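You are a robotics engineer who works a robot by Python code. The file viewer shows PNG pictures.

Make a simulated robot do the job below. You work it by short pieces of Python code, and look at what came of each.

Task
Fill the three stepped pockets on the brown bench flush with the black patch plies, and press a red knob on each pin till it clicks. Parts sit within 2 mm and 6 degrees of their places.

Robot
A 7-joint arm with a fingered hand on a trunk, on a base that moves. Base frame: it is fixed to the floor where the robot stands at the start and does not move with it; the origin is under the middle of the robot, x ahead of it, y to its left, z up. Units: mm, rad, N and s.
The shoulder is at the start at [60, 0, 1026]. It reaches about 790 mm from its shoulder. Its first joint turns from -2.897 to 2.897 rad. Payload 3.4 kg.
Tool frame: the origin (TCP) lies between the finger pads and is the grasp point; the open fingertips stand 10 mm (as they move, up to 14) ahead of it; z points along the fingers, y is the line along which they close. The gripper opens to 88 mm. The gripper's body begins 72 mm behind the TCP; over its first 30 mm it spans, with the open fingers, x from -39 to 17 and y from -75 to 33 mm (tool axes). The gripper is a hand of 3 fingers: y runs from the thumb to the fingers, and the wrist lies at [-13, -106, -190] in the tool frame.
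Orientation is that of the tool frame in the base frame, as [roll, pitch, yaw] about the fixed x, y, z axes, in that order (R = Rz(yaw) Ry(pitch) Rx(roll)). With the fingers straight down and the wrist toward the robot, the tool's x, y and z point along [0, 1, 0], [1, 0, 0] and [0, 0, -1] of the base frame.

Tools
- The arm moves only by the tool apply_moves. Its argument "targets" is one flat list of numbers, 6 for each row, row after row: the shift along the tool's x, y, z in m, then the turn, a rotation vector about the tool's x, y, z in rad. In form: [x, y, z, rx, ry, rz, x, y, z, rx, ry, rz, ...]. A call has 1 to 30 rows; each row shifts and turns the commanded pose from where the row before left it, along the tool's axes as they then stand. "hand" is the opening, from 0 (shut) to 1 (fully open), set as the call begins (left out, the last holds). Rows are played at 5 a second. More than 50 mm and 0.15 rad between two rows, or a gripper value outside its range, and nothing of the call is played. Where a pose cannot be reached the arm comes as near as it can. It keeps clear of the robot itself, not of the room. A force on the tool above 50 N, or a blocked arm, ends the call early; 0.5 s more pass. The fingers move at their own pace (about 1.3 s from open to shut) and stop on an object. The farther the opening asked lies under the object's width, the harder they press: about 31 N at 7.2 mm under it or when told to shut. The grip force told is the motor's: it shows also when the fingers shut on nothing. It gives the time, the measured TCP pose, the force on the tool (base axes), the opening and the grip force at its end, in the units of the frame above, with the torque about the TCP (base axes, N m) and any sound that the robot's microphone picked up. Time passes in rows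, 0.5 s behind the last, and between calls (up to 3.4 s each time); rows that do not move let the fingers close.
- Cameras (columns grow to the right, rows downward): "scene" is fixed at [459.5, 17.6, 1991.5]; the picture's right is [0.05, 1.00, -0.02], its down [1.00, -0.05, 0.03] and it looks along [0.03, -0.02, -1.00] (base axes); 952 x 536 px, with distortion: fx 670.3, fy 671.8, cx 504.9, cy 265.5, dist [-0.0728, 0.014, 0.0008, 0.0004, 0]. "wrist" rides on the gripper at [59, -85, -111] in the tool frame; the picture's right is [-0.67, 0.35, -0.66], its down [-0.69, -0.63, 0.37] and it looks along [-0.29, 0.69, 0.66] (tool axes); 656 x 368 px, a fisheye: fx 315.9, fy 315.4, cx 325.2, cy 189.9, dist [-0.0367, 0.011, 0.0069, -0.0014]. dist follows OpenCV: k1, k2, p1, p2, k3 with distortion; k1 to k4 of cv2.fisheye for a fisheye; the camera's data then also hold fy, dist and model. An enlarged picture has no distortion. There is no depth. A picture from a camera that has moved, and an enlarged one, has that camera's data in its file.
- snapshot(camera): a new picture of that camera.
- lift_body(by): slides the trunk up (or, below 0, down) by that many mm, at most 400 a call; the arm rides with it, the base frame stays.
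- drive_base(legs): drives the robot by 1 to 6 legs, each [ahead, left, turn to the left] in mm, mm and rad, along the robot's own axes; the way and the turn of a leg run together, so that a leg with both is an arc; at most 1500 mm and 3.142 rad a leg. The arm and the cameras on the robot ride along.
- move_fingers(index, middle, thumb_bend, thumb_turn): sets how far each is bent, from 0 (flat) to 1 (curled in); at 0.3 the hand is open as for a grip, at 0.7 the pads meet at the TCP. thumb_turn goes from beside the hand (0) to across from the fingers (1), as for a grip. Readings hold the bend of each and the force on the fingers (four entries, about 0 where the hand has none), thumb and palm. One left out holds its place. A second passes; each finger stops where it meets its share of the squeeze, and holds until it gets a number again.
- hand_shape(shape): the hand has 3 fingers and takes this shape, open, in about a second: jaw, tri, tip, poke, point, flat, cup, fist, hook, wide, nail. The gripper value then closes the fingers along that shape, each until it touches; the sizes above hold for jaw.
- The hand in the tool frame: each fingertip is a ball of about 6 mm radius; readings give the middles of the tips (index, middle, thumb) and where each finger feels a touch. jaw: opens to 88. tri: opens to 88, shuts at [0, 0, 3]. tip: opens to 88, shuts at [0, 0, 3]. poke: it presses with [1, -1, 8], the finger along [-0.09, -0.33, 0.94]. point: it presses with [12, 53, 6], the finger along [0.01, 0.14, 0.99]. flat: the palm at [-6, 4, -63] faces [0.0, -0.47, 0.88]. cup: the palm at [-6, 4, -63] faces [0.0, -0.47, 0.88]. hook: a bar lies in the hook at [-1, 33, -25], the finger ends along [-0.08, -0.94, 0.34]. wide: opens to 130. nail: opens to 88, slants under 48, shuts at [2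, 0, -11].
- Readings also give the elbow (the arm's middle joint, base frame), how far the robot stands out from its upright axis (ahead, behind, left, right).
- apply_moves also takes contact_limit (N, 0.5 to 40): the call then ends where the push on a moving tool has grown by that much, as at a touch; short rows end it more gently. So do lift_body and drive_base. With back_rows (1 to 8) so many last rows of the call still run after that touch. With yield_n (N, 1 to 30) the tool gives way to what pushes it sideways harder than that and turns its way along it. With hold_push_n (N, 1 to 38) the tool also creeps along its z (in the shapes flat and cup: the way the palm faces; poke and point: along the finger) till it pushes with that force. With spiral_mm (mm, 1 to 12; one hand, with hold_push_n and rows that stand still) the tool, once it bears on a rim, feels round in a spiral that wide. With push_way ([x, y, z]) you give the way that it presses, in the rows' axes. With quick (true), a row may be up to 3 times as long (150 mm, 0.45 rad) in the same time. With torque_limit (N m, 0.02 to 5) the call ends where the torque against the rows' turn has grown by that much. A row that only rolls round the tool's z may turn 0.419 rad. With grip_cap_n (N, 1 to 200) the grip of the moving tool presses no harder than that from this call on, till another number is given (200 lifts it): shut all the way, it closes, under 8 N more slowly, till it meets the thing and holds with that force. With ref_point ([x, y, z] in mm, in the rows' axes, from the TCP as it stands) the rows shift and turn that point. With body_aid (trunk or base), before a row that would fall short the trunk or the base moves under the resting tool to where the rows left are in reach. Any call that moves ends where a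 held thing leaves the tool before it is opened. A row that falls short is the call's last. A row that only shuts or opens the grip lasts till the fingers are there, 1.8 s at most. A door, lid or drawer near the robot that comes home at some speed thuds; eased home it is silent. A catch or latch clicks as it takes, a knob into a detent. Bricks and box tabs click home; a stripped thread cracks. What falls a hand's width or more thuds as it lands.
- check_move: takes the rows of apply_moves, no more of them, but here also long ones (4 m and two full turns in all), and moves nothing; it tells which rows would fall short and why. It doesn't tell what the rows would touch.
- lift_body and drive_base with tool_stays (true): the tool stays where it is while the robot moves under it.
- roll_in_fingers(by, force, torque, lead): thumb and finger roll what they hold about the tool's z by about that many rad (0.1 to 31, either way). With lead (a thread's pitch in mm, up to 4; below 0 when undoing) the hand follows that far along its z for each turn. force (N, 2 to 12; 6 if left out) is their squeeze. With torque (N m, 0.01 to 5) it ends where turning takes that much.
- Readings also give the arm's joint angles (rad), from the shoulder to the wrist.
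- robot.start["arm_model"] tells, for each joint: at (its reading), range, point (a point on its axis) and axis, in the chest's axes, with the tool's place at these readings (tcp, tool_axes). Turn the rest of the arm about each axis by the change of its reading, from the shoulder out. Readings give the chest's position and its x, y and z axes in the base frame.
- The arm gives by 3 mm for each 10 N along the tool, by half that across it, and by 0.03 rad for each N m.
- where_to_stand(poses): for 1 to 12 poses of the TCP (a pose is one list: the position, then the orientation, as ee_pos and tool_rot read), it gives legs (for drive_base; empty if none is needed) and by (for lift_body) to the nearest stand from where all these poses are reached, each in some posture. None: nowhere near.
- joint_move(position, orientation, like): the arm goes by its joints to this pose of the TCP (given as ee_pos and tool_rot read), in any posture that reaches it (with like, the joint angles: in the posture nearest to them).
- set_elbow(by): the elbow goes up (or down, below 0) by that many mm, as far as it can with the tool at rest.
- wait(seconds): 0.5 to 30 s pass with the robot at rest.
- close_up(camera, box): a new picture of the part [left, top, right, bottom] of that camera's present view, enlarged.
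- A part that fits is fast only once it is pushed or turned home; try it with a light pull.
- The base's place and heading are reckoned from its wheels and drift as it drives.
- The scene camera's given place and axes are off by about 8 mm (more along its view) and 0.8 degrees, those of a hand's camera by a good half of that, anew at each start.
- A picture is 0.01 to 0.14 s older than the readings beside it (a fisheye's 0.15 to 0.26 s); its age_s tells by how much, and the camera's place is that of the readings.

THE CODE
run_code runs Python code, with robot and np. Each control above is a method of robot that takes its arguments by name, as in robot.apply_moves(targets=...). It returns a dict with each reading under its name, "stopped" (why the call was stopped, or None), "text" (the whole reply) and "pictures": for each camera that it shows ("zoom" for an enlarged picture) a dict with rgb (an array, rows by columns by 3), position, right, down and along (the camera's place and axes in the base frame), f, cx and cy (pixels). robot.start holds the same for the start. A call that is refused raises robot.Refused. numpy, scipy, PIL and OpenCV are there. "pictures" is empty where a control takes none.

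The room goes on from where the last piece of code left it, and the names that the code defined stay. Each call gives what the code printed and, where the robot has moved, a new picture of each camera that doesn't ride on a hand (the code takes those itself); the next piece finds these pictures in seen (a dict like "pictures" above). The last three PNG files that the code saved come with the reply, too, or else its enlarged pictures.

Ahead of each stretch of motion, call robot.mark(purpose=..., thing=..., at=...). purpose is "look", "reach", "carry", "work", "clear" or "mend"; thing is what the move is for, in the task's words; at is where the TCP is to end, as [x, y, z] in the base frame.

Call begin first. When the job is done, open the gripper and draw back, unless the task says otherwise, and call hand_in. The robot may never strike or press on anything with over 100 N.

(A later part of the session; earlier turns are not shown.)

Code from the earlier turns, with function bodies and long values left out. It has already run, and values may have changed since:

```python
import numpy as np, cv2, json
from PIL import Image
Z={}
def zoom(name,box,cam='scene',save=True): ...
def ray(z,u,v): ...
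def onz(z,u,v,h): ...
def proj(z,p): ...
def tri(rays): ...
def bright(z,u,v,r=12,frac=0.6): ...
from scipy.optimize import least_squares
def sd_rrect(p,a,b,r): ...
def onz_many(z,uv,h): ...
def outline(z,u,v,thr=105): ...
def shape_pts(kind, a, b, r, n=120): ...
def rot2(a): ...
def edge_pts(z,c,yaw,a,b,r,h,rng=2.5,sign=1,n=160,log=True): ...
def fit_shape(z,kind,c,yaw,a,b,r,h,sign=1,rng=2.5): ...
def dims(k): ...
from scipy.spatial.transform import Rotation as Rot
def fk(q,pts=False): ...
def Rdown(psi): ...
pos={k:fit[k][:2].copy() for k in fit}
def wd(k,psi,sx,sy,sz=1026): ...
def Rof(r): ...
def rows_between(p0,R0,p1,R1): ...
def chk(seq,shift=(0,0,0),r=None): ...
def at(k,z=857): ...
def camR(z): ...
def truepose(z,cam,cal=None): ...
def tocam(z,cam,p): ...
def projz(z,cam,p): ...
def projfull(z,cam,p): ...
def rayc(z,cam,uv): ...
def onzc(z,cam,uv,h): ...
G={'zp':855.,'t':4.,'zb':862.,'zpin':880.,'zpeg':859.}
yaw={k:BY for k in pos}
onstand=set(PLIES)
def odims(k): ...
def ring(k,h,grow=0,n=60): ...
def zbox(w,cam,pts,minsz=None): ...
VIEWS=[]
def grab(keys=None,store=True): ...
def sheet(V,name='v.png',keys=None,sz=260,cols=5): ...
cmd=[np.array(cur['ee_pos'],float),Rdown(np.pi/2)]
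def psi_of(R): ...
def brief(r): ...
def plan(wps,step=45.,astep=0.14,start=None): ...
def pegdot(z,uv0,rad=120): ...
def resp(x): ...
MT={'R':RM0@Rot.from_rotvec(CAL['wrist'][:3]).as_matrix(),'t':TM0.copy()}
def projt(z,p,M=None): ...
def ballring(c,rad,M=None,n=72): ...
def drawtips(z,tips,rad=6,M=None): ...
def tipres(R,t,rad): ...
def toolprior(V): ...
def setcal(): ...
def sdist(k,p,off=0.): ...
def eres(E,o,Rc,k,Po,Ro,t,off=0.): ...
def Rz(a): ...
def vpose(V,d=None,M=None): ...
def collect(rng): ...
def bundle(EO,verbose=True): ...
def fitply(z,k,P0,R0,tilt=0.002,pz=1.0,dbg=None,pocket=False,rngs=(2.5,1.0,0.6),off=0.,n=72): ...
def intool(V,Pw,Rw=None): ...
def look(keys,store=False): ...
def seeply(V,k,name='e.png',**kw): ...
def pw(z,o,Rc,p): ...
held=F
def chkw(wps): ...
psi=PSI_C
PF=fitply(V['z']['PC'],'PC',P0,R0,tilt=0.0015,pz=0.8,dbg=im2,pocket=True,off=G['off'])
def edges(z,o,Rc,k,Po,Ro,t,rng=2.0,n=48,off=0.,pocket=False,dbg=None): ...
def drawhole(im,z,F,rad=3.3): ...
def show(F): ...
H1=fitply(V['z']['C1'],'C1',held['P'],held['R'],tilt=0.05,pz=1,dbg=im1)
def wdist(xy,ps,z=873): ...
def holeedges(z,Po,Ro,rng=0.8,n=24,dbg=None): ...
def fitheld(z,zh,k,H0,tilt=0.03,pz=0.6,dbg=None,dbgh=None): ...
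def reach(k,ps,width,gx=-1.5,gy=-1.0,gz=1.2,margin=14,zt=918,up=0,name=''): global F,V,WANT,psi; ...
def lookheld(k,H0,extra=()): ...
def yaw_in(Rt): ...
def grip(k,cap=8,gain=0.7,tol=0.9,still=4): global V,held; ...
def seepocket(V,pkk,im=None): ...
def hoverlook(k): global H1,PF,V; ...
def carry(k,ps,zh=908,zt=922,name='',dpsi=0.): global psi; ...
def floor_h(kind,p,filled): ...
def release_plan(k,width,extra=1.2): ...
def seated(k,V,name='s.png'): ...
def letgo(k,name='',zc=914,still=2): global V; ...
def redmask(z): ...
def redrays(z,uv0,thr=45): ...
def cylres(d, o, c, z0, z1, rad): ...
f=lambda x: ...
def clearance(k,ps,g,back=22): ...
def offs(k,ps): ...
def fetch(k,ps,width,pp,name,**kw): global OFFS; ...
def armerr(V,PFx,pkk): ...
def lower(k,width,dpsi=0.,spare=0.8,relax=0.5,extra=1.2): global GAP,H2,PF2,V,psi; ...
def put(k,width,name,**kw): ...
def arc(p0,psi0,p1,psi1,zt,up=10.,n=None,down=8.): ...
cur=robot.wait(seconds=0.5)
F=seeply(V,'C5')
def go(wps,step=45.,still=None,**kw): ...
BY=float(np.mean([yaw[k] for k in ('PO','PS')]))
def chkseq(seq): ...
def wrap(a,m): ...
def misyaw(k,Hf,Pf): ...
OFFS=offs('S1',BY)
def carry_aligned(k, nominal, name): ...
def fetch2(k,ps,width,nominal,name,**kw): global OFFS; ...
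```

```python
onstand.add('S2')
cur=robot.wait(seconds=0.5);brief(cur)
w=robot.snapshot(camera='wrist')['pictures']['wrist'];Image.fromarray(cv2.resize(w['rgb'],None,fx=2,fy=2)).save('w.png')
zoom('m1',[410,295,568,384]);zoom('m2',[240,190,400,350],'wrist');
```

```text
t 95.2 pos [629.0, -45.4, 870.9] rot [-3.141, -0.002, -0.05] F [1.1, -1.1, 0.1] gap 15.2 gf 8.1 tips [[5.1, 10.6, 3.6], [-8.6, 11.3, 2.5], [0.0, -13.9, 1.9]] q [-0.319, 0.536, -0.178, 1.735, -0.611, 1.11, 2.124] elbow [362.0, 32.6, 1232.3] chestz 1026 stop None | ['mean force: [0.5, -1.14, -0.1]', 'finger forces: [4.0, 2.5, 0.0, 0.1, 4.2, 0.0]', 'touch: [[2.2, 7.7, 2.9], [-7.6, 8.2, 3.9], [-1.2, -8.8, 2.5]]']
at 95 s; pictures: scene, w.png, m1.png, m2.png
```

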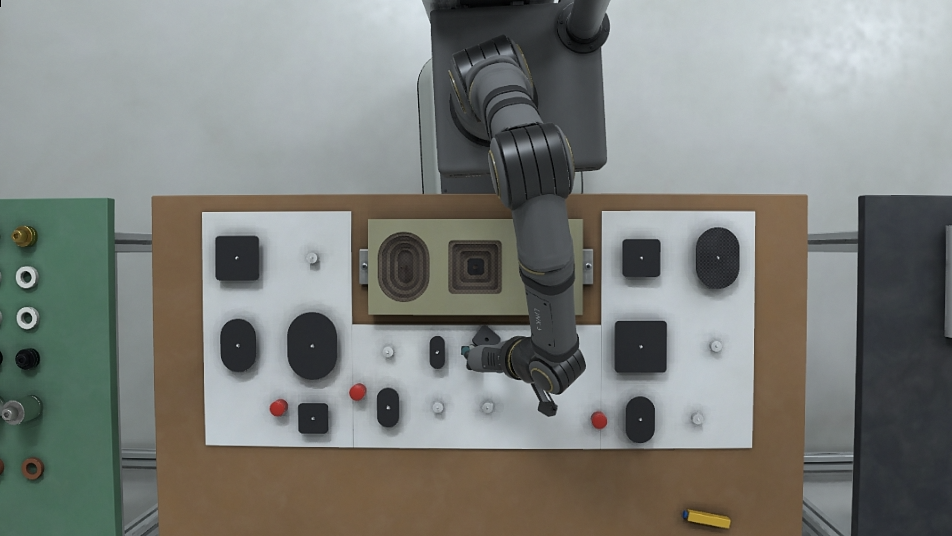

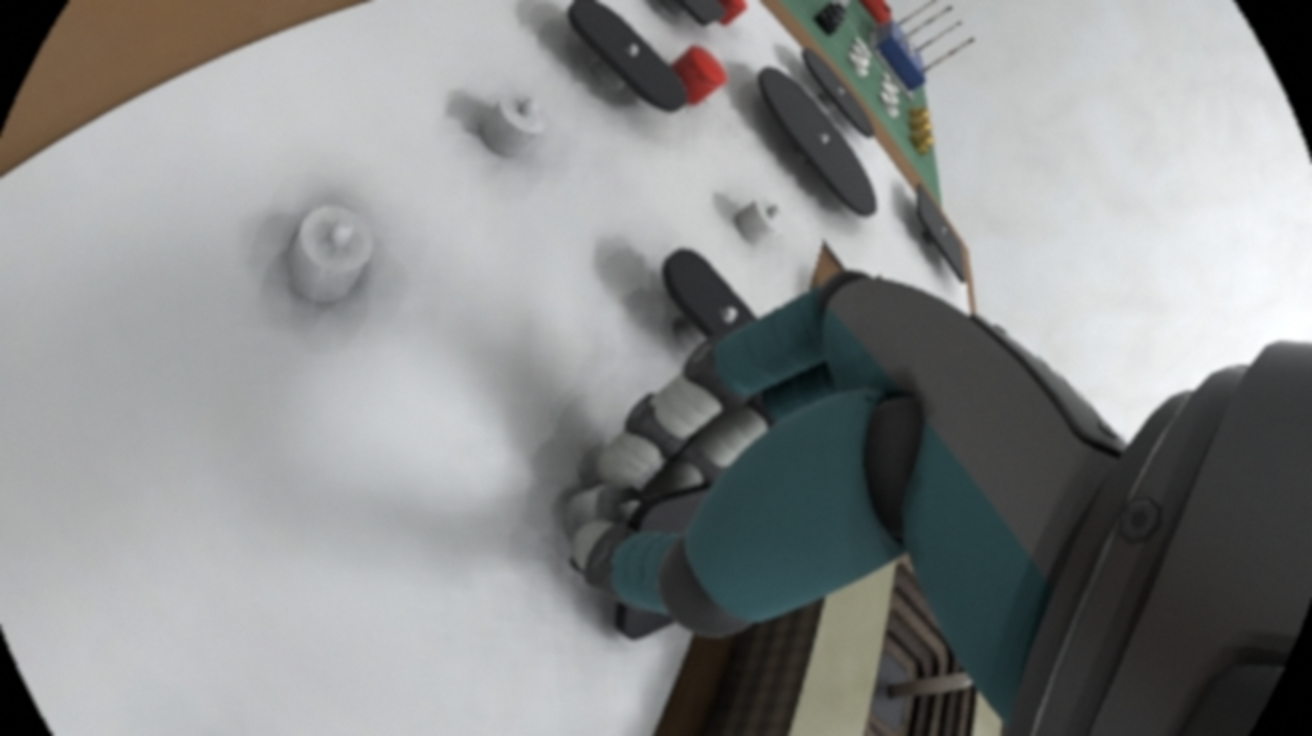

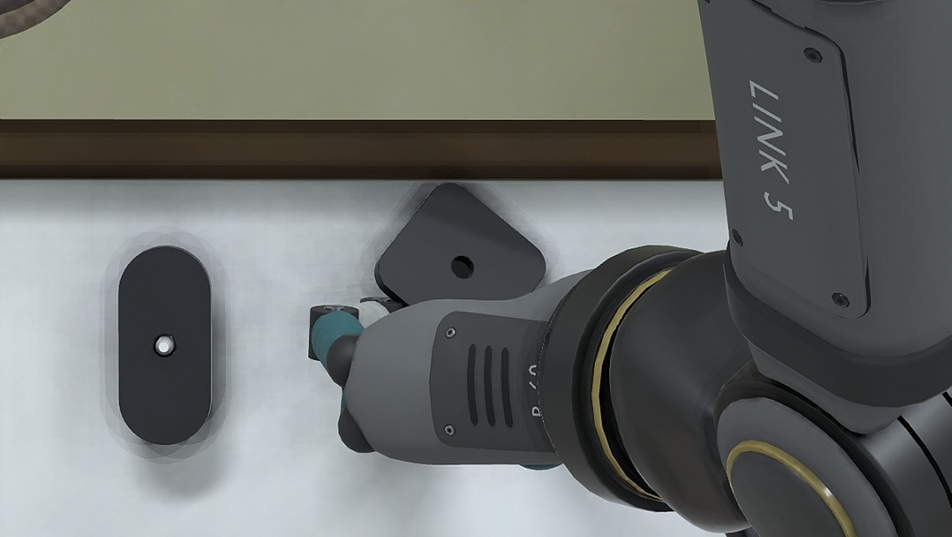

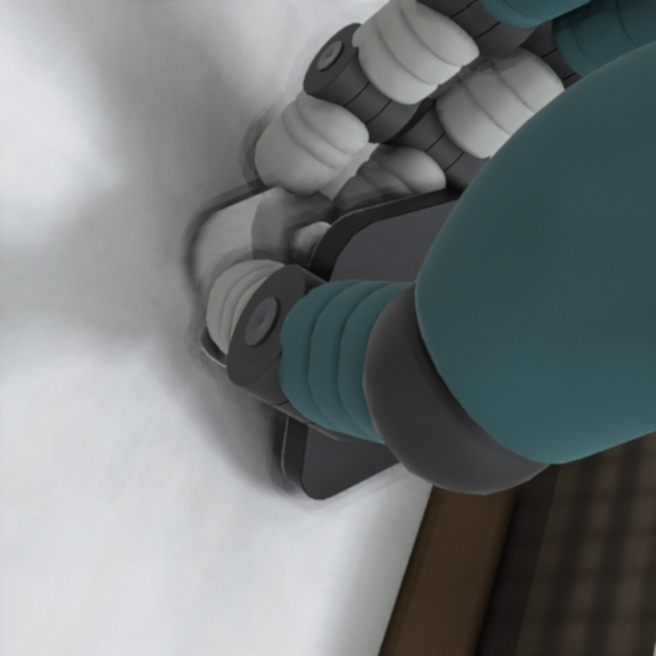

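```python
def fitworld(views,k,P0,R0,rngs=(3,2,1.2,0.7),draw='e.png'):
    x=np.zeros(6);un=lambda x:(P0+x[:3],Rot.from_rotvec(x[3:]/1000).as_matrix()@R0)
    for it,rng in enumerate(rngs):
        ims=[z['rgb'].copy() for z,o,Rc,sg in views]
        Es=[edges(z,o,Rc,k,*un(x),G['t'],rng,n=120,dbg=im) for (z,o,Rc,sg),im in zip(views,ims)]
        def f(x):
            e=np.concatenate([eres(E,o,Rc,k,*un(x),G['t'])/(sg*(1 if it>1 else 3)) for E,(z,o,Rc,sg) in zip(Es,views) if len(E)])
            return np.r_[np.sign(e)*np.sqrt(np.log1p(e*e)),x[:3]/4,x[3:]/150]
        s=least_squares(f,x);x=s.x
    Pp,Rp=un(x);a,b,r_=dims(k);q,_=shape_pts('',a,b,r_-1e-6,60);T=[]
    th=np.linspace(0,2*np.pi,12,endpoint=False);q=np.vstack([q,3.5*np.c_[np.cos(th),np.sin(th)]])
    for (z,o,Rc,sg),im in zip(views,ims):
        for u,v in pw(z,o,Rc,np.c_[q,np.zeros(len(q))]@Rp.T+Pp): cv2.circle(im,(int(round(u)),int(round(v))),1,(255,255,0),-1)
        T.append(cv2.resize(im,(int(im.shape[1]*656/im.shape[0]),656)))
    Image.fromarray(np.hstack(T)).save(draw)
    print('P',Pp,'normal',Rp[:,2],'tilt %.1f'%np.degrees(np.arccos(Rp[2,2])),'axes',Rp[:,0],Rp[:,1],'sd',np.sqrt(np.diag(np.linalg.inv(s.jac.T@s.jac))),[len(E) for E in Es])
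    return Pp,Rp
V=look([]);
P0=onzc(Z['m1'],'scene',(462,267),866)[0]
e1=np.array([0.66,0.75,0]);dn=np.array([-0.75,0.66,0]);tl=np.radians(27)
e2=dn*np.cos(tl)-np.array([0,0,np.sin(tl)]);R0=np.c_[e1,e2,np.cross(e1,e2)]
print(P0,R0[:,2])
Ps,Rs=fitworld([(Z['m1'],*truepose(Z['m1'],'scene'),2e-4),(Z['m2'],*vpose(V)[:2],3e-3)],'S2',P0,R0)
for sx in(-1,1):
    for sy in(-1,1): print(Ps+Rs@np.array([18*sx,18*sy,-3.9]))
print('post in ply frame',Rs.T@(np.r_[pos['S2'],867.5]-Ps))
```

```text
[605.08 -44.44 866.  ] [-0.34  0.3   0.89]
P [605.31 -44.37 864.24] normal [-0.41  0.39  0.82] tilt 34.6 axes [ 0.68  0.73 -0.01] [-0.61  0.56 -0.56] sd [0.07 0.05 0.38 7.38 9.46 4.74] [73, 21]
[605.62 -69.06 871.44]
[583.69 -49.07 851.11]
[630.1  -42.72 870.93]
[608.16 -22.73 850.6 ]
post in ply frame [ 14.63 -15.03  -6.09]
at 95 s; pictures: e.png
```

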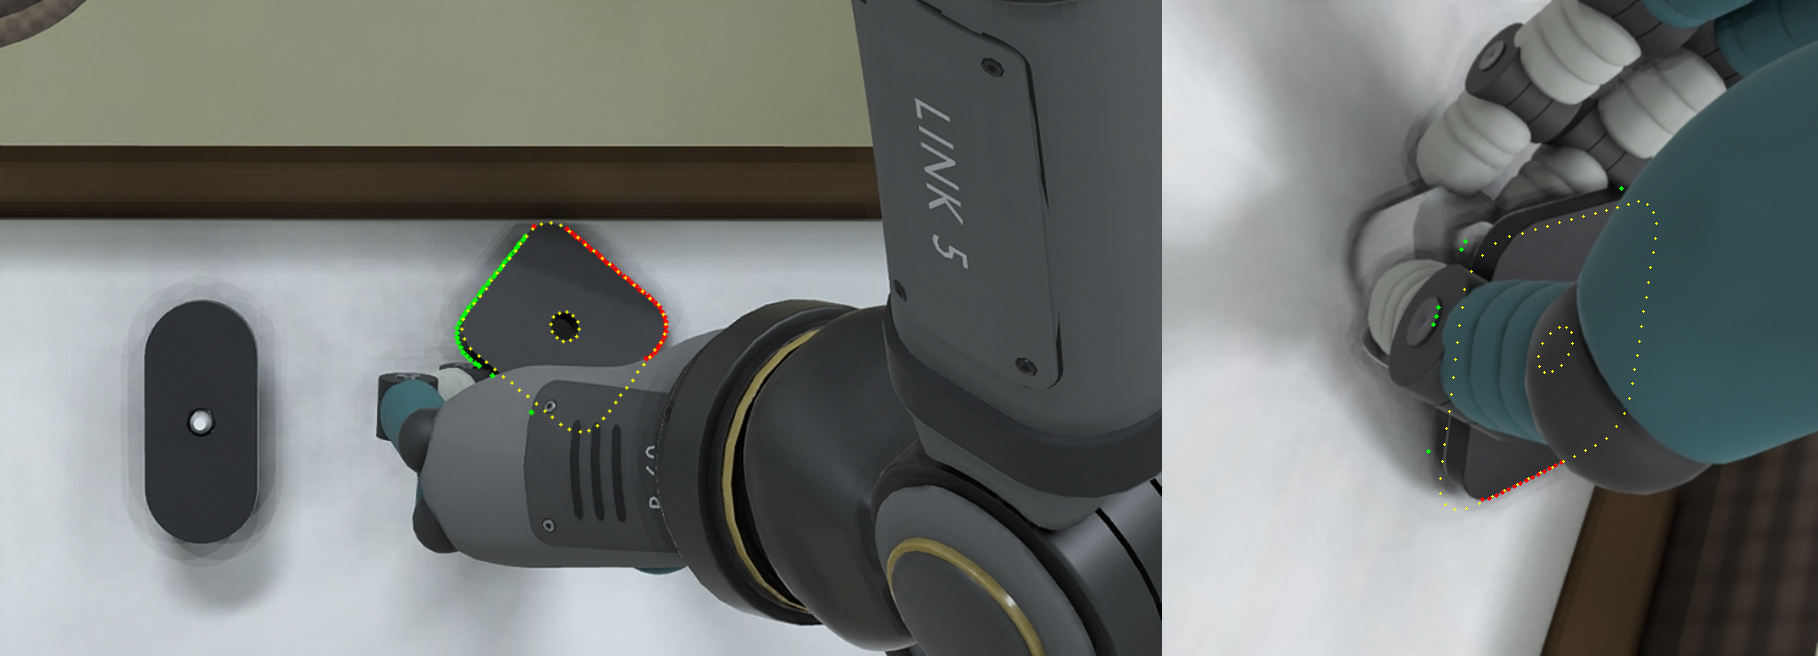

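```python
robot.mark(purpose='mend',thing='second square patch ply',at=[float(x) for x in cmd[0]])
go([],still=4,hand=62/130)
V=look([]);w=V['full'];Image.fromarray(cv2.resize(w['rgb'],None,fx=2,fy=2)).save('w.png')
zoom('m1',[410,295,568,384]);zoom('m2',[250,215,390,355],'wrist');
```

```text
t 97.3 pos [628.6, -45.0, 871.1] rot [-3.141, -0.002, -0.05] F [0.2, 0.1, -0.1] gap 62.7 gf 0.1 tips [[5.2, 37.2, 3.7], [-10.0, 36.1, 3.1], [-0.5, -37.0, 3.2]] q [-0.319, 0.536, -0.176, 1.737, -0.609, 1.112, 2.124] elbow [362.0, 32.6, 1232.3] chestz 1026 stop None | ['mean force: [0.43, -0.1, 0.02]', 'finger forces: [0.0, 0.0, 0.0, 0.0, 0.1, 0.0]', "joints allow a turn about the tool's z of: [1.92, -1.396]"]
   err [ 0.63  0.29 -0.42] mrad [ 0.49 -2.03  1.45]
at 97 s; pictures: scene, w.png, m1.png, m2.png
```

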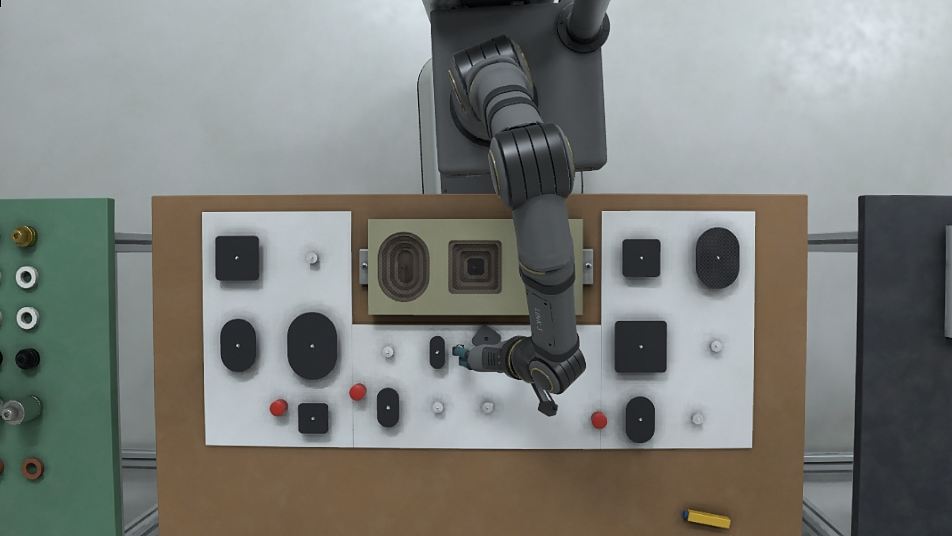

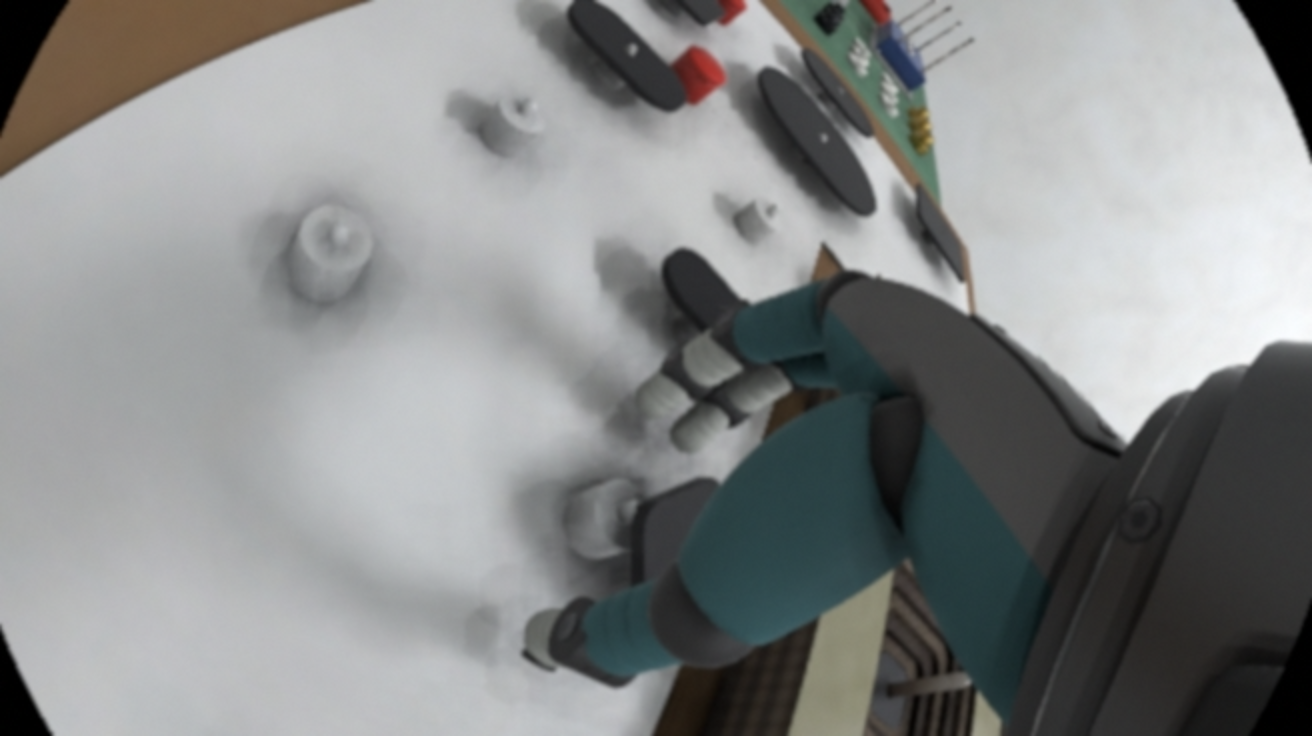

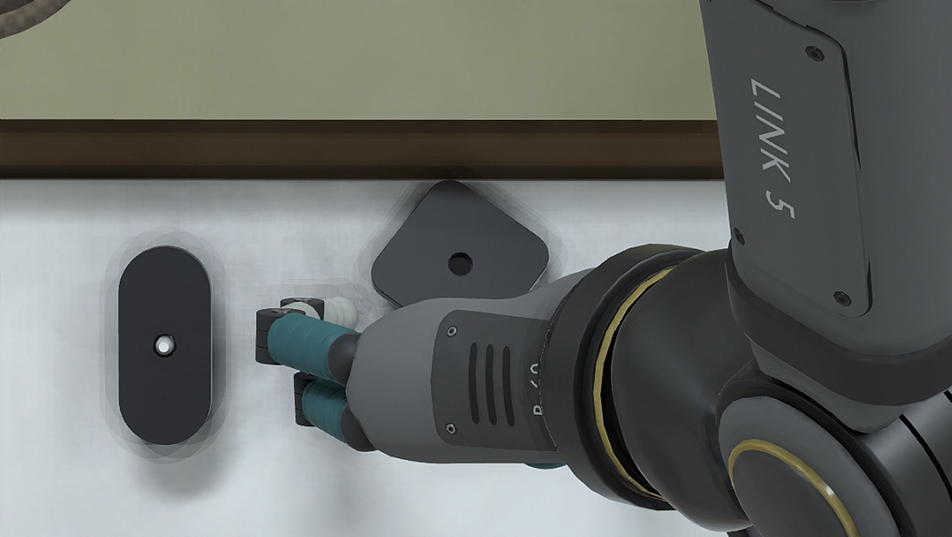

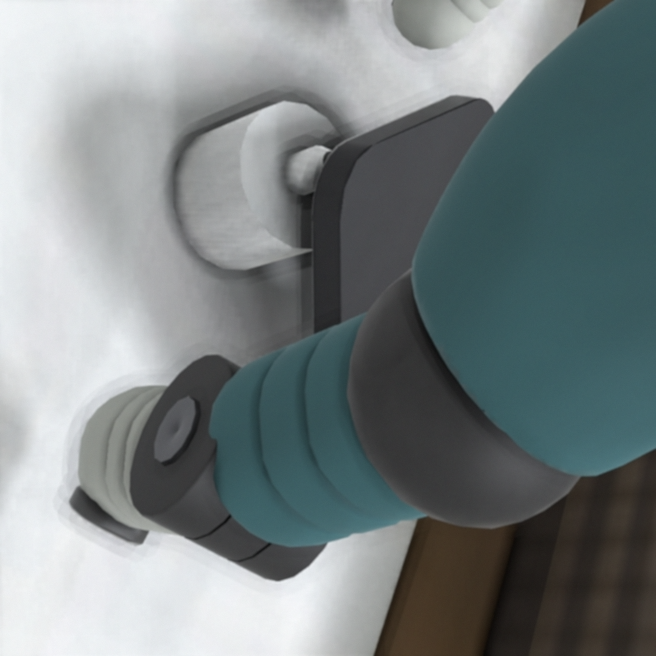

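```python
P0=onzc(Z['m1'],'scene',(460.5,264),868)[0]
tl=np.radians(30);e1=np.array([0.64,0.768,0]);dn=np.array([-0.768,0.64,0]);e2=dn*np.cos(tl)-np.array([0,0,np.sin(tl)]);R0=np.c_[e1,e2,np.cross(e1,e2)]
VS=[(Z['m1'],*truepose(Z['m1'],'scene'),2e-4),(Z['m2'],*vpose(V)[:2],3e-3)]
Ps,Rs=fitworld(VS,'S2',P0,R0,rngs=(3,3,2,1.2,0.9))
for sx in(-1,1):
    for sy in(-1,1): print(Ps+Rs@np.array([18*sx,18*sy,-3.9]))
print('post in ply frame',Rs.T@(np.r_[pos['S2'],872.5]-Ps))
o,Rc=vpose(V)[:2]
for h in (853,855,867.5,872.5): print(h,pw(Z['m2'],o,Rc,np.r_[pos['S2'],h]))
```

```text
P [603.9  -44.9  867.18] normal [-0.39  0.17  0.9 ] tilt 25.3 axes [0.61 0.79 0.12] [-0.69  0.6  -0.41] sd [ 0.05  0.06  0.39 12.08 13.15  5.89] [73, 42]
[606.96 -70.41 868.88]
[582.07 -48.98 854.15]
[628.79 -42.12 873.16]
[603.9  -20.69 858.43]
post in ply frame [ 14.99 -17.79  -4.14]
853 [[226.05 203.4 ]]
855 [[235.26 200.16]]
867.5 [[296.43 178.69]]
872.5 [[322.79 169.43]]
at 97 s; pictures: e.png
```

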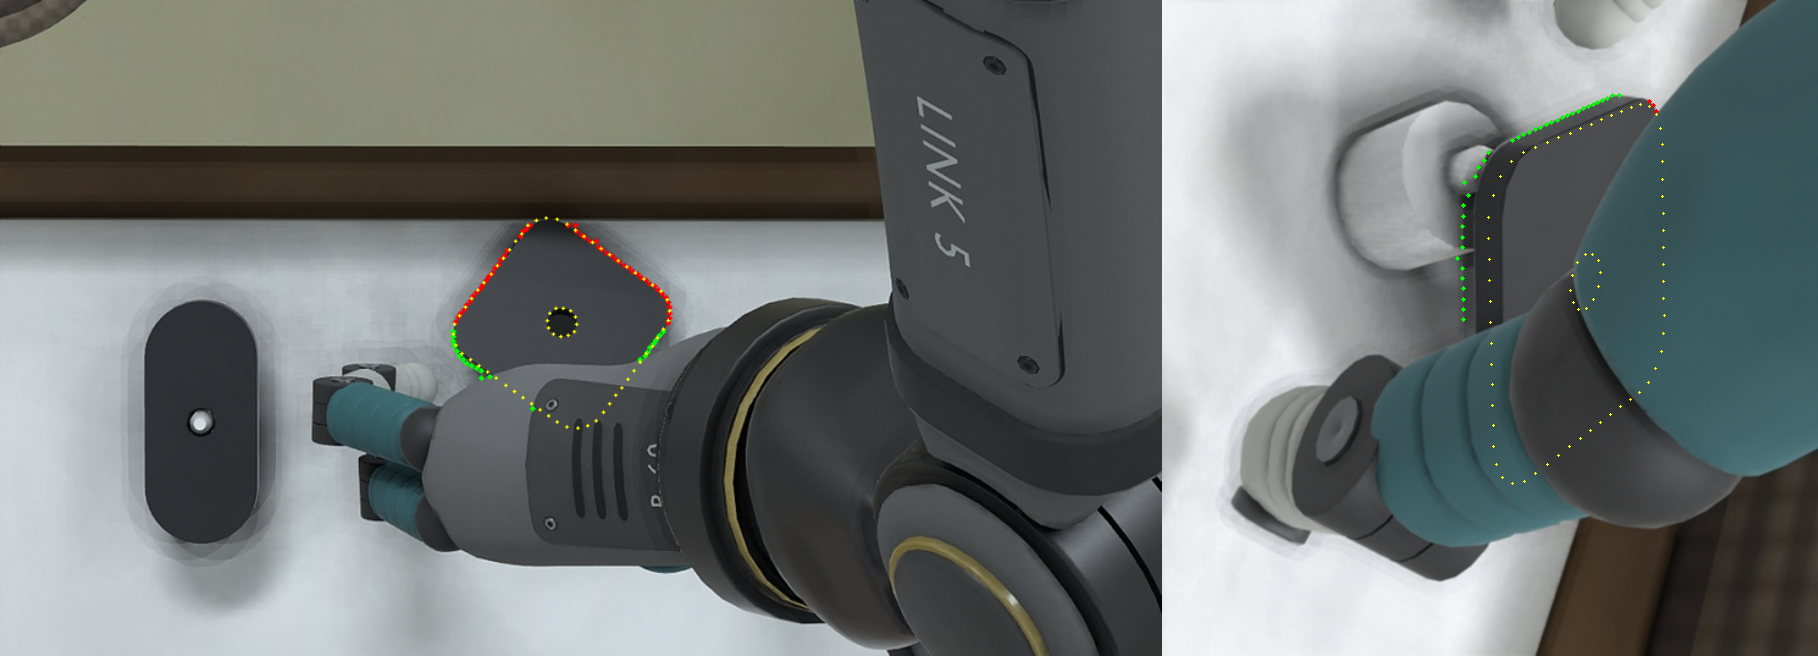

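```python
z=Z['m2']
def rays_px(z,pts,lev):
    uv=np.array(pts,float);d=np.c_[(uv[:,0]-z['cx'])/z['f'],(uv[:,1]-z['cy'])/z['f'],np.ones(len(uv))];d/=np.linalg.norm(d,axis=1)[:,None];return np.c_[d,np.full(len(uv),lev)]
big=cv2.resize(np.clip(z['rgb'][80:350,280:510]*1.8,0,255).astype(np.uint8),None,fx=4,fy=4,interpolation=cv2.INTER_CUBIC)
Ew=np.vstack([rays_px(z,[(313,205),(313,250),(314,290),(314,330),(330,152),(355,135),(400,116),(445,97)],1),rays_px(z,[(342,205),(341,250),(341,300),(358,158),(385,141),(430,120),(470,102),(490,104)],0)])
Es=edges(Z['m1'],*truepose(Z['m1'],'scene'),'S2',Ps,Rs,G['t'],0.9,n=120)
un=lambda x:(Ps+x[:3],Rot.from_rotvec(x[3:6]/1000).as_matrix()@Rs)
def f(x,w):
    Pp,Rp=un(x);o,Rc=vpose(V)[:2]
    e=np.r_[eres(Es,*truepose(Z['m1'],'scene'),'S2',Pp,Rp,G['t'])/2e-4,eres(Ew,o+x[6:9],Rc,'S2',Pp,Rp,G['t'])/1e-3]
    low=np.array([(Pp+Rp@np.array([sx*13,20,-3.9]))[2]-853.8 for sx in(-1,1)])
    return np.r_[np.sign(e)*np.sqrt(np.log1p(e*e)),x[6:9]/0.5,w*low]
for w in (0,1.5):
    s=least_squares(f,np.zeros(9),args=(w,));Pp,Rp=un(s.x);print(w,Pp,Rp.T,'tilt',np.degrees(np.arccos(Rp[2,2])),s.cost,s.x[6:],[(Pp+Rp@np.array([sx*13,20,-3.9]))[2].round(1) for sx in(-1,1)],'peg',Rp.T@(np.r_[pos['S2'],872.5]-Pp))
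o,Rc=vpose(V)[:2];q,_=shape_pts('',20,20,7,80)
for lv,col in((0,(255,255,0)),(-3.9,(0,255,0))):
    for u,v in (pw(z,o+s.x[6:9],Rc,np.c_[q,np.full(80,lv)]@Rp.T+Pp)-[280,80]+0.5)*4: cv2.circle(big,(int(u),int(v)),2,col,-1)
Image.fromarray(big).save('e.png')
# thumb joints from this picture
def toolx(z,uv,x):
    d=MT['R']@np.array([(uv[0]-z['cx'])/z['f'],(uv[1]-z['cy'])/z['f'],1]);return MT['t']+d*(x-MT['t'][0])/d[0]
print('hub',toolx(z,(176,429),8),'hub rim',[toolx(z,p,8).round(0) for p in((132,480),(160,520),(215,357),(213,440))],'far rim',toolx(z,(280,580),-8))
print('proximal back',[toolx(z,p,0).round(0) for p in((330,540),(420,518),(470,527),(575,480))],'front',[toolx(z,p,0).round(0) for p in((240,366),(360,315),(410,270))])
print('gap51 hub',toolx(Z['ft4'],(360,312),8))
print('block face',[(pos['PS']+rot2(BY)@np.array([81,y])).round(1) for y in(-40,0,40)], onzc(Z['m1'],'scene',[(400,120),(500,120)],G['zb']),onzc(Z['m1'],'scene',[(400,179)],853.8))
```

```text
0 [603.74 -44.92 867.42] [[ 0.59  0.79  0.17]
 [-0.68  0.6  -0.42]
 [-0.43  0.13  0.89]] tilt 27.017050690331132 18.573327229060695 [-0.23  0.77 -0.32] [np.float64(853.3), np.float64(857.8)] peg [ 15.01 -17.56  -5.46]
1.5 [603.79 -44.86 866.76] [[ 0.6   0.79  0.14]
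 [-0.68  0.59 -0.43]
 [-0.42  0.17  0.89]] tilt 27.1402572286044 30.99630958775692 [ 0.12  1.44 -1.08] [np.float64(852.8), np.float64(856.4)] peg [ 14.99 -17.95  -4.6 ]
hub [  8.   -41.41 -15.5 ] hub rim [array([  8., -46., -12.]), array([  8., -50., -20.]), array([  8., -34., -16.]), array([  8., -43., -22.])] far rim [ -8.   -45.98 -15.13]
proximal back [array([ -0., -47., -31.]), array([  0., -46., -41.]), array([  0., -47., -46.]), array([  0., -44., -55.])] front [array([  0., -29.,  -7.]), array([  0., -26., -23.]), array([  0., -22., -28.])]
gap51 hub [  8.   -38.96 -15.76]
block face [array([ 559.8, -100.9]), array([561.9, -60.9]), array([563.9, -21. ])] [[561.17 -58.84 881.25]
 [562.59 -30.97 881.25]] [[580.58 -61.39 853.8 ]]
at 97 s; pictures: e.png
```

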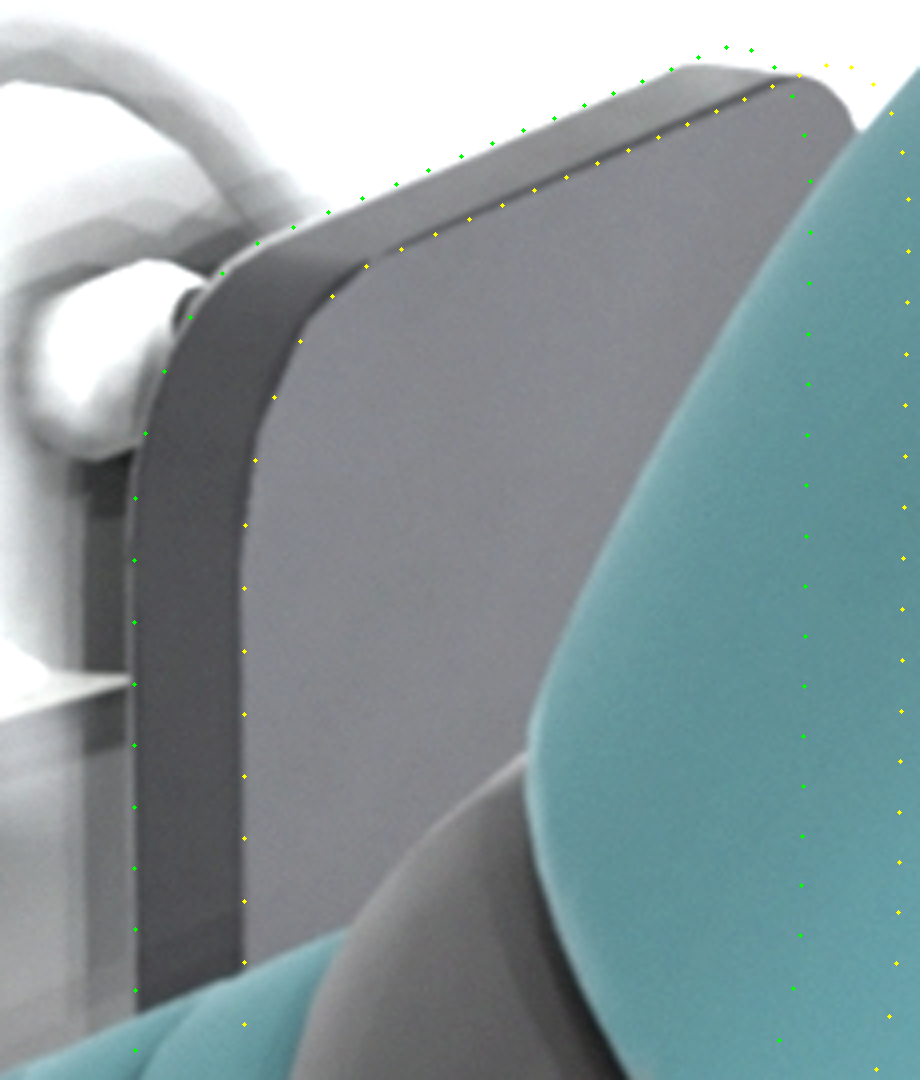

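```python
s=least_squares(f,np.zeros(9),args=(0.3,));Pp,Rp=un(s.x);Ps2,Rs2=Pp.copy(),Rp.copy();print(Ps2,Rs2.T)
e1,e2,n_=Rs2.T
RB=np.c_[e2,e1,-n_];print(np.linalg.det(RB),psi_of(RB))
WB=np.array([1.0,0.0,2.0])
gB=Ps2-RB@WB;print('grasp',gB)
pre=gB+[3,0,32]
p0=cmd[0].copy();R0=cmd[1]
Rm=Rdown(1.2);Rm2=Rdown(2.0)
wps=[(*(p0+[0,0,18]),psi),(*(p0+[0,0,42]),0.1),(622,-44,922,Rm),(615,-44,918,Rot.from_matrix([Rdown(2.0),RB]).mean([0.6,0.4]).as_matrix()),(*pre,RB)]
print(chkw(wps+[(*gB,RB),(*(gB+[0,0,50]),RB),(*pos['PS'],910,np.pi+BY),(*pos['PS'],880,np.pi+BY)]));print(len(plan(wps)[0]))
for nm,c,r_ in(('thumb',(0,-31,3),7),('hub+',(8,-39,-16),6),('prox',(0,-37,-35),8.5),('index',(5,30,3),5.85),('middle',(-9,30,3),5.85),('cam',(60,-83,-115),25),('wrist',(-13,-106,-190),50)): print(nm,gB+RB@np.array(c),r_)
```

```text
[603.75 -44.93 867.28] [[ 0.59  0.79  0.17]
 [-0.68  0.6  -0.42]
 [-0.43  0.13  0.89]]
0.9989922488320009 2.41614720328556
grasp [603.56 -45.27 869.48]
every row is in reach
22
thumb [586.53 -70.07 861.46] 7
hub+ [568.11 -69.05 873.64] 6
prox [566.47 -69.8  894.27] 8.5
index [619.22 -19.03 869.88] 5.85
middle [628.72 -27.46 875.76] 5.85
cam [463.78 -59.39 932.38] 25
wrist [ 467.15 -111.59 1025.86] 50
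at 97 s; pictures: scene
```

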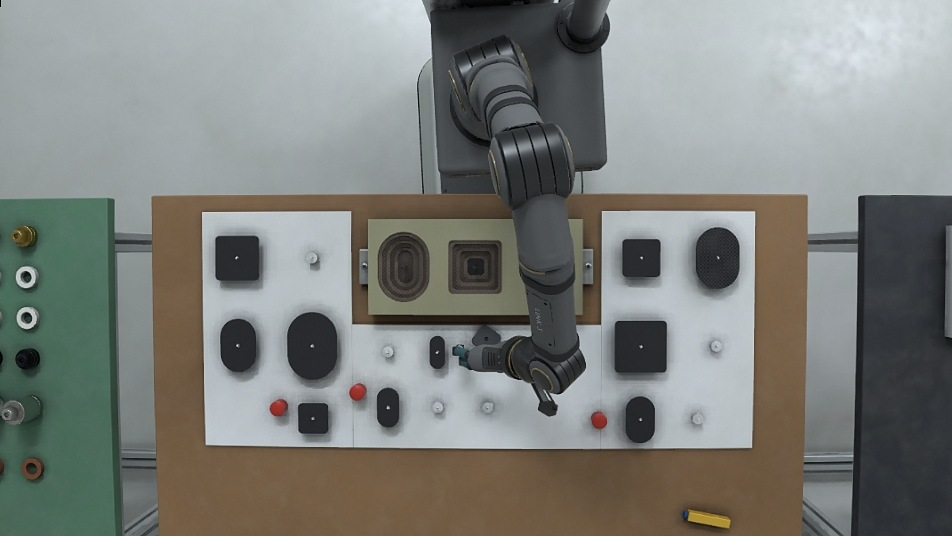

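```python
def ortho(R): U,_,Vt=np.linalg.svd(R);return U@Vt
Rs2=ortho(Rs2);RB=ortho(RB)
wps[3]=(615,-44,918,ortho(wps[3][3]));wps[4]=(*pre,RB)
robot.mark(purpose='mend',thing='second square patch ply',at=[float(x) for x in gB])
go(wps,hand=51/130,still=2)
def seetilt(Pw,Rw,tilt=0.06,pz=2):
    global V,F
    V=look([]);P0,R0=intool(V,Pw,Rw);V=lookheld('S2',dict(P=P0,R=R0))
    im=V['z']['S2']['rgb'].copy();F=fitply(V['z']['S2'],'S2',P0,R0,tilt=tilt,pz=pz,dbg=im,rngs=(3,2,1,0.6),n=120);print(show(F));print(F['R'].T);drawhole(im,V['z']['S2'],F)
    Image.fromarray(im).save('e.png')
seetilt(Ps2,Rs2)
p,R=vpose(V)[2:];print('world',p+R@F['P'],(R@F['R']).T)
zoom('m1',[410,295,568,384]);
```

```text
t 102.2 pos [607.4, -46.4, 901.5] rot [2.95, 0.44, 2.417] F [0.5, -0.1, -0.1] gap 50.8 gf 0.0 tips [[5.9, 31.2, 2.6], [-9.8, 31.3, 2.8], [0.8, -31.9, 2.9]] q [0.504, 0.117, 0.143, 2.36, 1.63, 0.625, -2.819] elbow [264.1, -40.3, 1280.0] chestz 1026 stop None | ['mean force: [-0.23, 0.41, 0.02]', 'finger forces: [0.1, 0.0, 0.1, 0.0, 0.0, 0.1]', "joints allow a turn about the tool's z of: [0.349, -3.142]"]
   err [ 0.84 -1.13  0.02] mrad [-4.04 -5.08  1.01]
P [16.51 -6.72 30.66] x [ -1.89   0.07   2.04   8.86 -27.37  18.8 ] sd [0.04 0.05 0.12 3.45 2.76 2.03] n 100 rms 0.23
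[[ 0.02  1.   -0.03]
 [ 1.   -0.02 -0.01]
 [-0.01 -0.03 -1.  ]]
world [605.97 -46.28 866.28] [[ 0.57  0.8   0.19]
 [-0.69  0.59 -0.42]
 [-0.44  0.1   0.89]]
at 102 s; pictures: scene, e.png, m1.png
```

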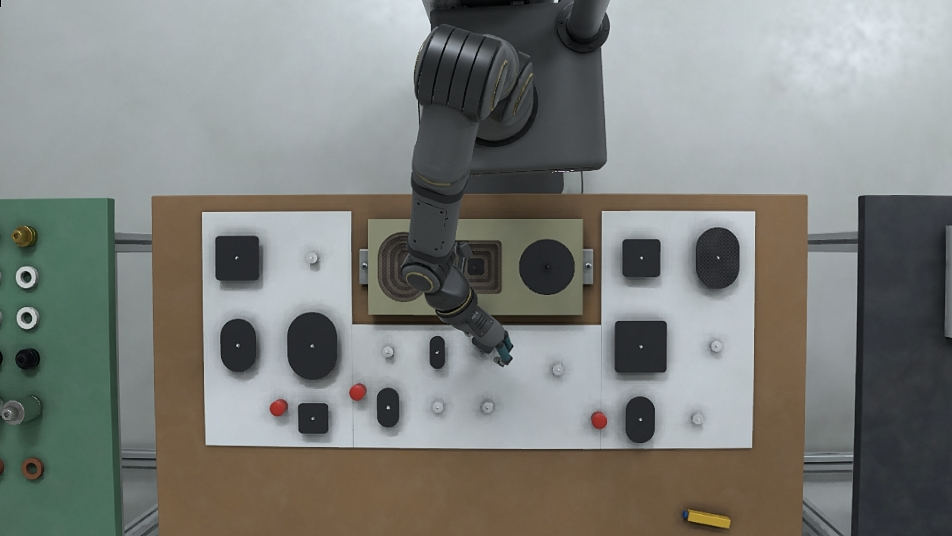

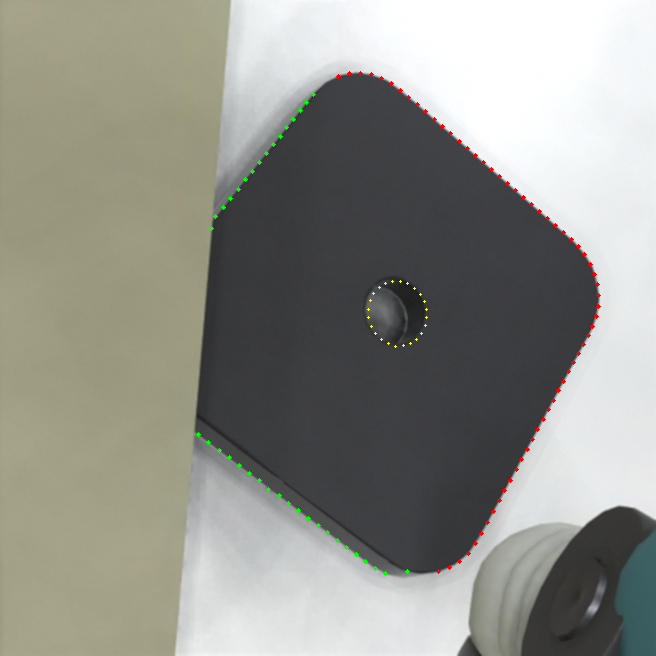

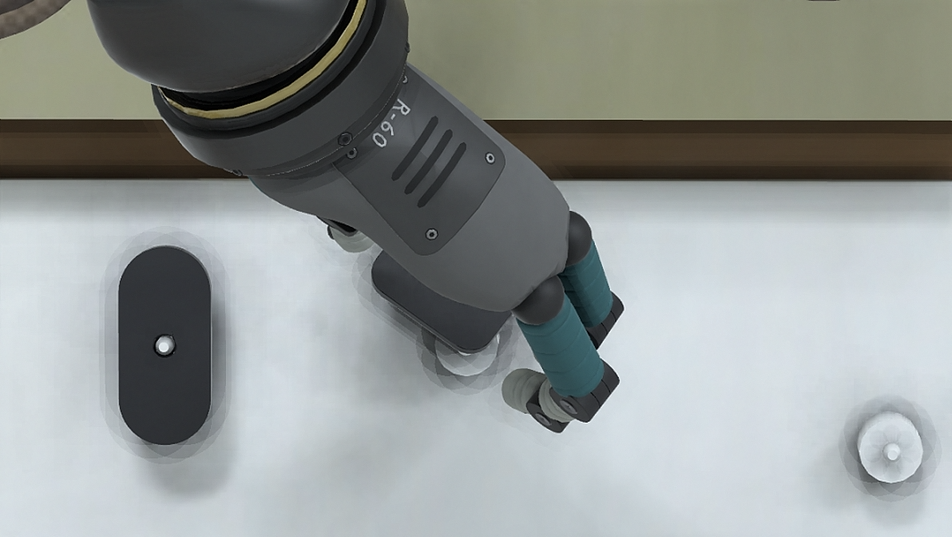

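```python
P0,R0=intool(V,Ps2,Rs2)
im=V['z']['S2']['rgb'].copy();imh=V['hole']['rgb'].copy()
F1=fitheld(V['z']['S2'],V['hole'],'S2',dict(P=0.5*(P0+F['P']),R=F['R']),tilt=0.05,pz=3,dbg=im,dbgh=imh);print(show(F1),F1['nh']);print(F1['R'].T)
p,R=vpose(V)[2:];print('world',p+R@F1['P'],(R@F1['R']).T,'prior',P0)
drawhole(im,V['z']['S2'],F1)
q,_=shape_pts('',20,20,7,80)
for u,v in projt(V['z']['S2'],np.c_[q,np.zeros(80)]@F1['R'].T+F1['P']): cv2.circle(im,(int(round(u)),int(round(v))),1,(255,255,0),-1)
Image.fromarray(np.hstack([im,imh])).save('e.png')
print(np.array(toolprior(V)[2]),cmd[0])
```

```text
P [16.55 -6.72 30.65] x [-0.9   0.03  1.   -3.42  1.08 -1.51] sd [0.05 0.06 0.14 3.57 3.11 2.25] n 99 rms 0.30 21
[[ 0.01  1.   -0.03]
 [ 1.   -0.01 -0.01]
 [-0.01 -0.03 -1.  ]]
world [605.93 -46.26 866.28] [[ 0.57  0.8   0.19]
 [-0.69  0.59 -0.42]
 [-0.45  0.11  0.89]] prior [18.4  -6.78 28.62]
[[607.4  -46.4  901.5 ]
 [608.61 -47.08 902.  ]
 [606.98 -46.84 901.61]] [606.56 -45.27 901.48]
at 102 s; pictures: e.png
```

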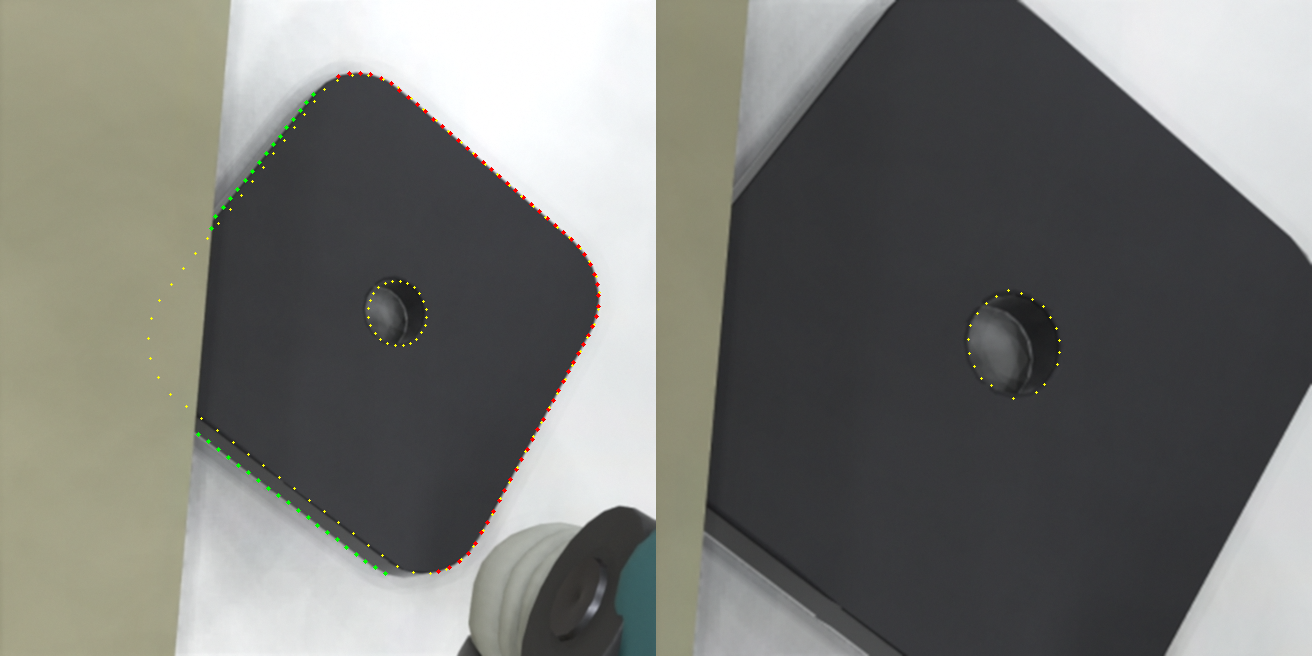

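```python
_edges=edges
def edges(z,o,Rc,k,Po,Ro,t,rng=2.0,n=48,off=0.,pocket=False,dbg=None):
    E=_edges(z,o,Rc,k,Po,Ro,t,rng,n,off,pocket,None)
    if not pocket and len(E):
        oc=Ro.T@(o-Po);d=E[:,:3]@(Ro.T@Rc).T;L=(-E[:,3]*t-oc[2])/d[:,2];p=oc[:2]+d[:,:2]*L[:,None]
        nn=sdist(k,p)[1];cs=-(d[:,:2]*nn).sum(1)
        E=E[(E[:,3]==0)&(cs<-0.03)|(cs>0.36)] if np.linalg.norm(oc)<600 else E
    if dbg is not None:
        for e in E: cv2.circle(dbg,(int(round(z['cx']+z['f']*e[0]/e[2])),int(round(z['cy']+z['f']*e[1]/e[2]))),2,(0,255,0) if e[3] else (255,0,0),-1)
    return E
im=V['z']['S2']['rgb'].copy();imh=V['hole']['rgb'].copy()
F1=fitheld(V['z']['S2'],V['hole'],'S2',dict(P=P0,R=R0),tilt=0.03,pz=1.0,dbg=im,dbgh=imh);print(show(F1),F1['nh']);print(F1['R'].T)
print('world',p+R@F1['P'],(R@F1['R']).T,'prior',P0)
drawhole(im,V['z']['S2'],F1)
for u,v in projt(V['z']['S2'],np.c_[q,np.zeros(80)]@F1['R'].T+F1['P']): cv2.circle(im,(int(round(u)),int(round(v))),1,(255,255,0),-1)
Image.fromarray(np.hstack([im,imh])).save('e.png')
# redo the earlier fits at the stands with this rule
for Vv in VIEWS[2:]:
    for k in Vv['z']:
        if k[0] in 'CS' and len(Vv['z'])==1:
            Pq,Rq=intool(Vv,np.r_[pos[k],G['zp']],Rz(yaw[k]));Fq=fitply(Vv['z'][k],k,Pq,Rq);print(k,show(Fq))
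```

```text
P [17.1  -7.12 29.62] x [-1.3  -0.34  1.   -6.8  -4.87 11.93] sd [0.1  0.14 0.22 4.27 4.56 2.89] n 62 rms 0.20 21
[[ 0.01  1.   -0.  ]
 [ 1.   -0.01  0.  ]
 [ 0.   -0.   -1.  ]]
world [604.87 -46.11 866.88] [[ 0.58  0.8   0.17]
 [-0.68  0.59 -0.43]
 [-0.44  0.13  0.89]] prior [18.4  -6.78 28.62]
C1 P [-3.66  1.05  0.28] x [-0.44  0.35 -0.24  0.18 -0.17 -0.01] sd [  0.07   0.1    0.13   1.74   1.73 100.  ] n 55 rms 0.17
C2 P [-3.29 -1.7   0.24] x [-0.62 -0.15 -0.41  0.46  0.44 -0.  ] sd [  0.07   0.14   0.19   1.74   1.9  100.  ] n 37 rms 0.23
C3 P [-2.22 -2.    2.72] x [ 0.4  -0.01  1.03  1.82 -0.08 -0.05] sd [ 0.06  0.13  0.18  1.77  1.71 99.97] n 38 rms 0.27
C4 P [-1.1  -1.04  0.54] x [ 0.28  1.   -0.66  2.03 -0.83 -0.04] sd [ 0.06  0.13  0.18  1.72  1.74 99.97] n 35 rms 0.36
C5 P [-1.9   0.2   3.57] x [-0.08  0.39  2.77  2.09  0.53 -0.05] sd [ 0.05  0.13  0.18  1.66  1.68 99.95] n 34 rms 0.27
C6 P [-2.04 -0.75 -1.11] x [-1.93  0.29 -0.32  1.74  0.6  -0.03] sd [ 0.04  0.14  0.19  1.64  1.74 99.97] n 32 rms 0.47
S1 P [-1.93 -1.21  1.63] x [-1.24  0.26 -0.13  0.44 -0.85  1.58] sd [0.08 0.1  0.14 1.84 1.8  4.02] n 47 rms 0.19
S2 P [-2.06 -0.39  2.83] x [ 0.11  1.1   1.73  0.66 -0.58 -1.86] sd [0.08 0.11 0.16 1.94 1.64 2.73] n 34 rms 0.16
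at 102 s; pictures: e.png
```

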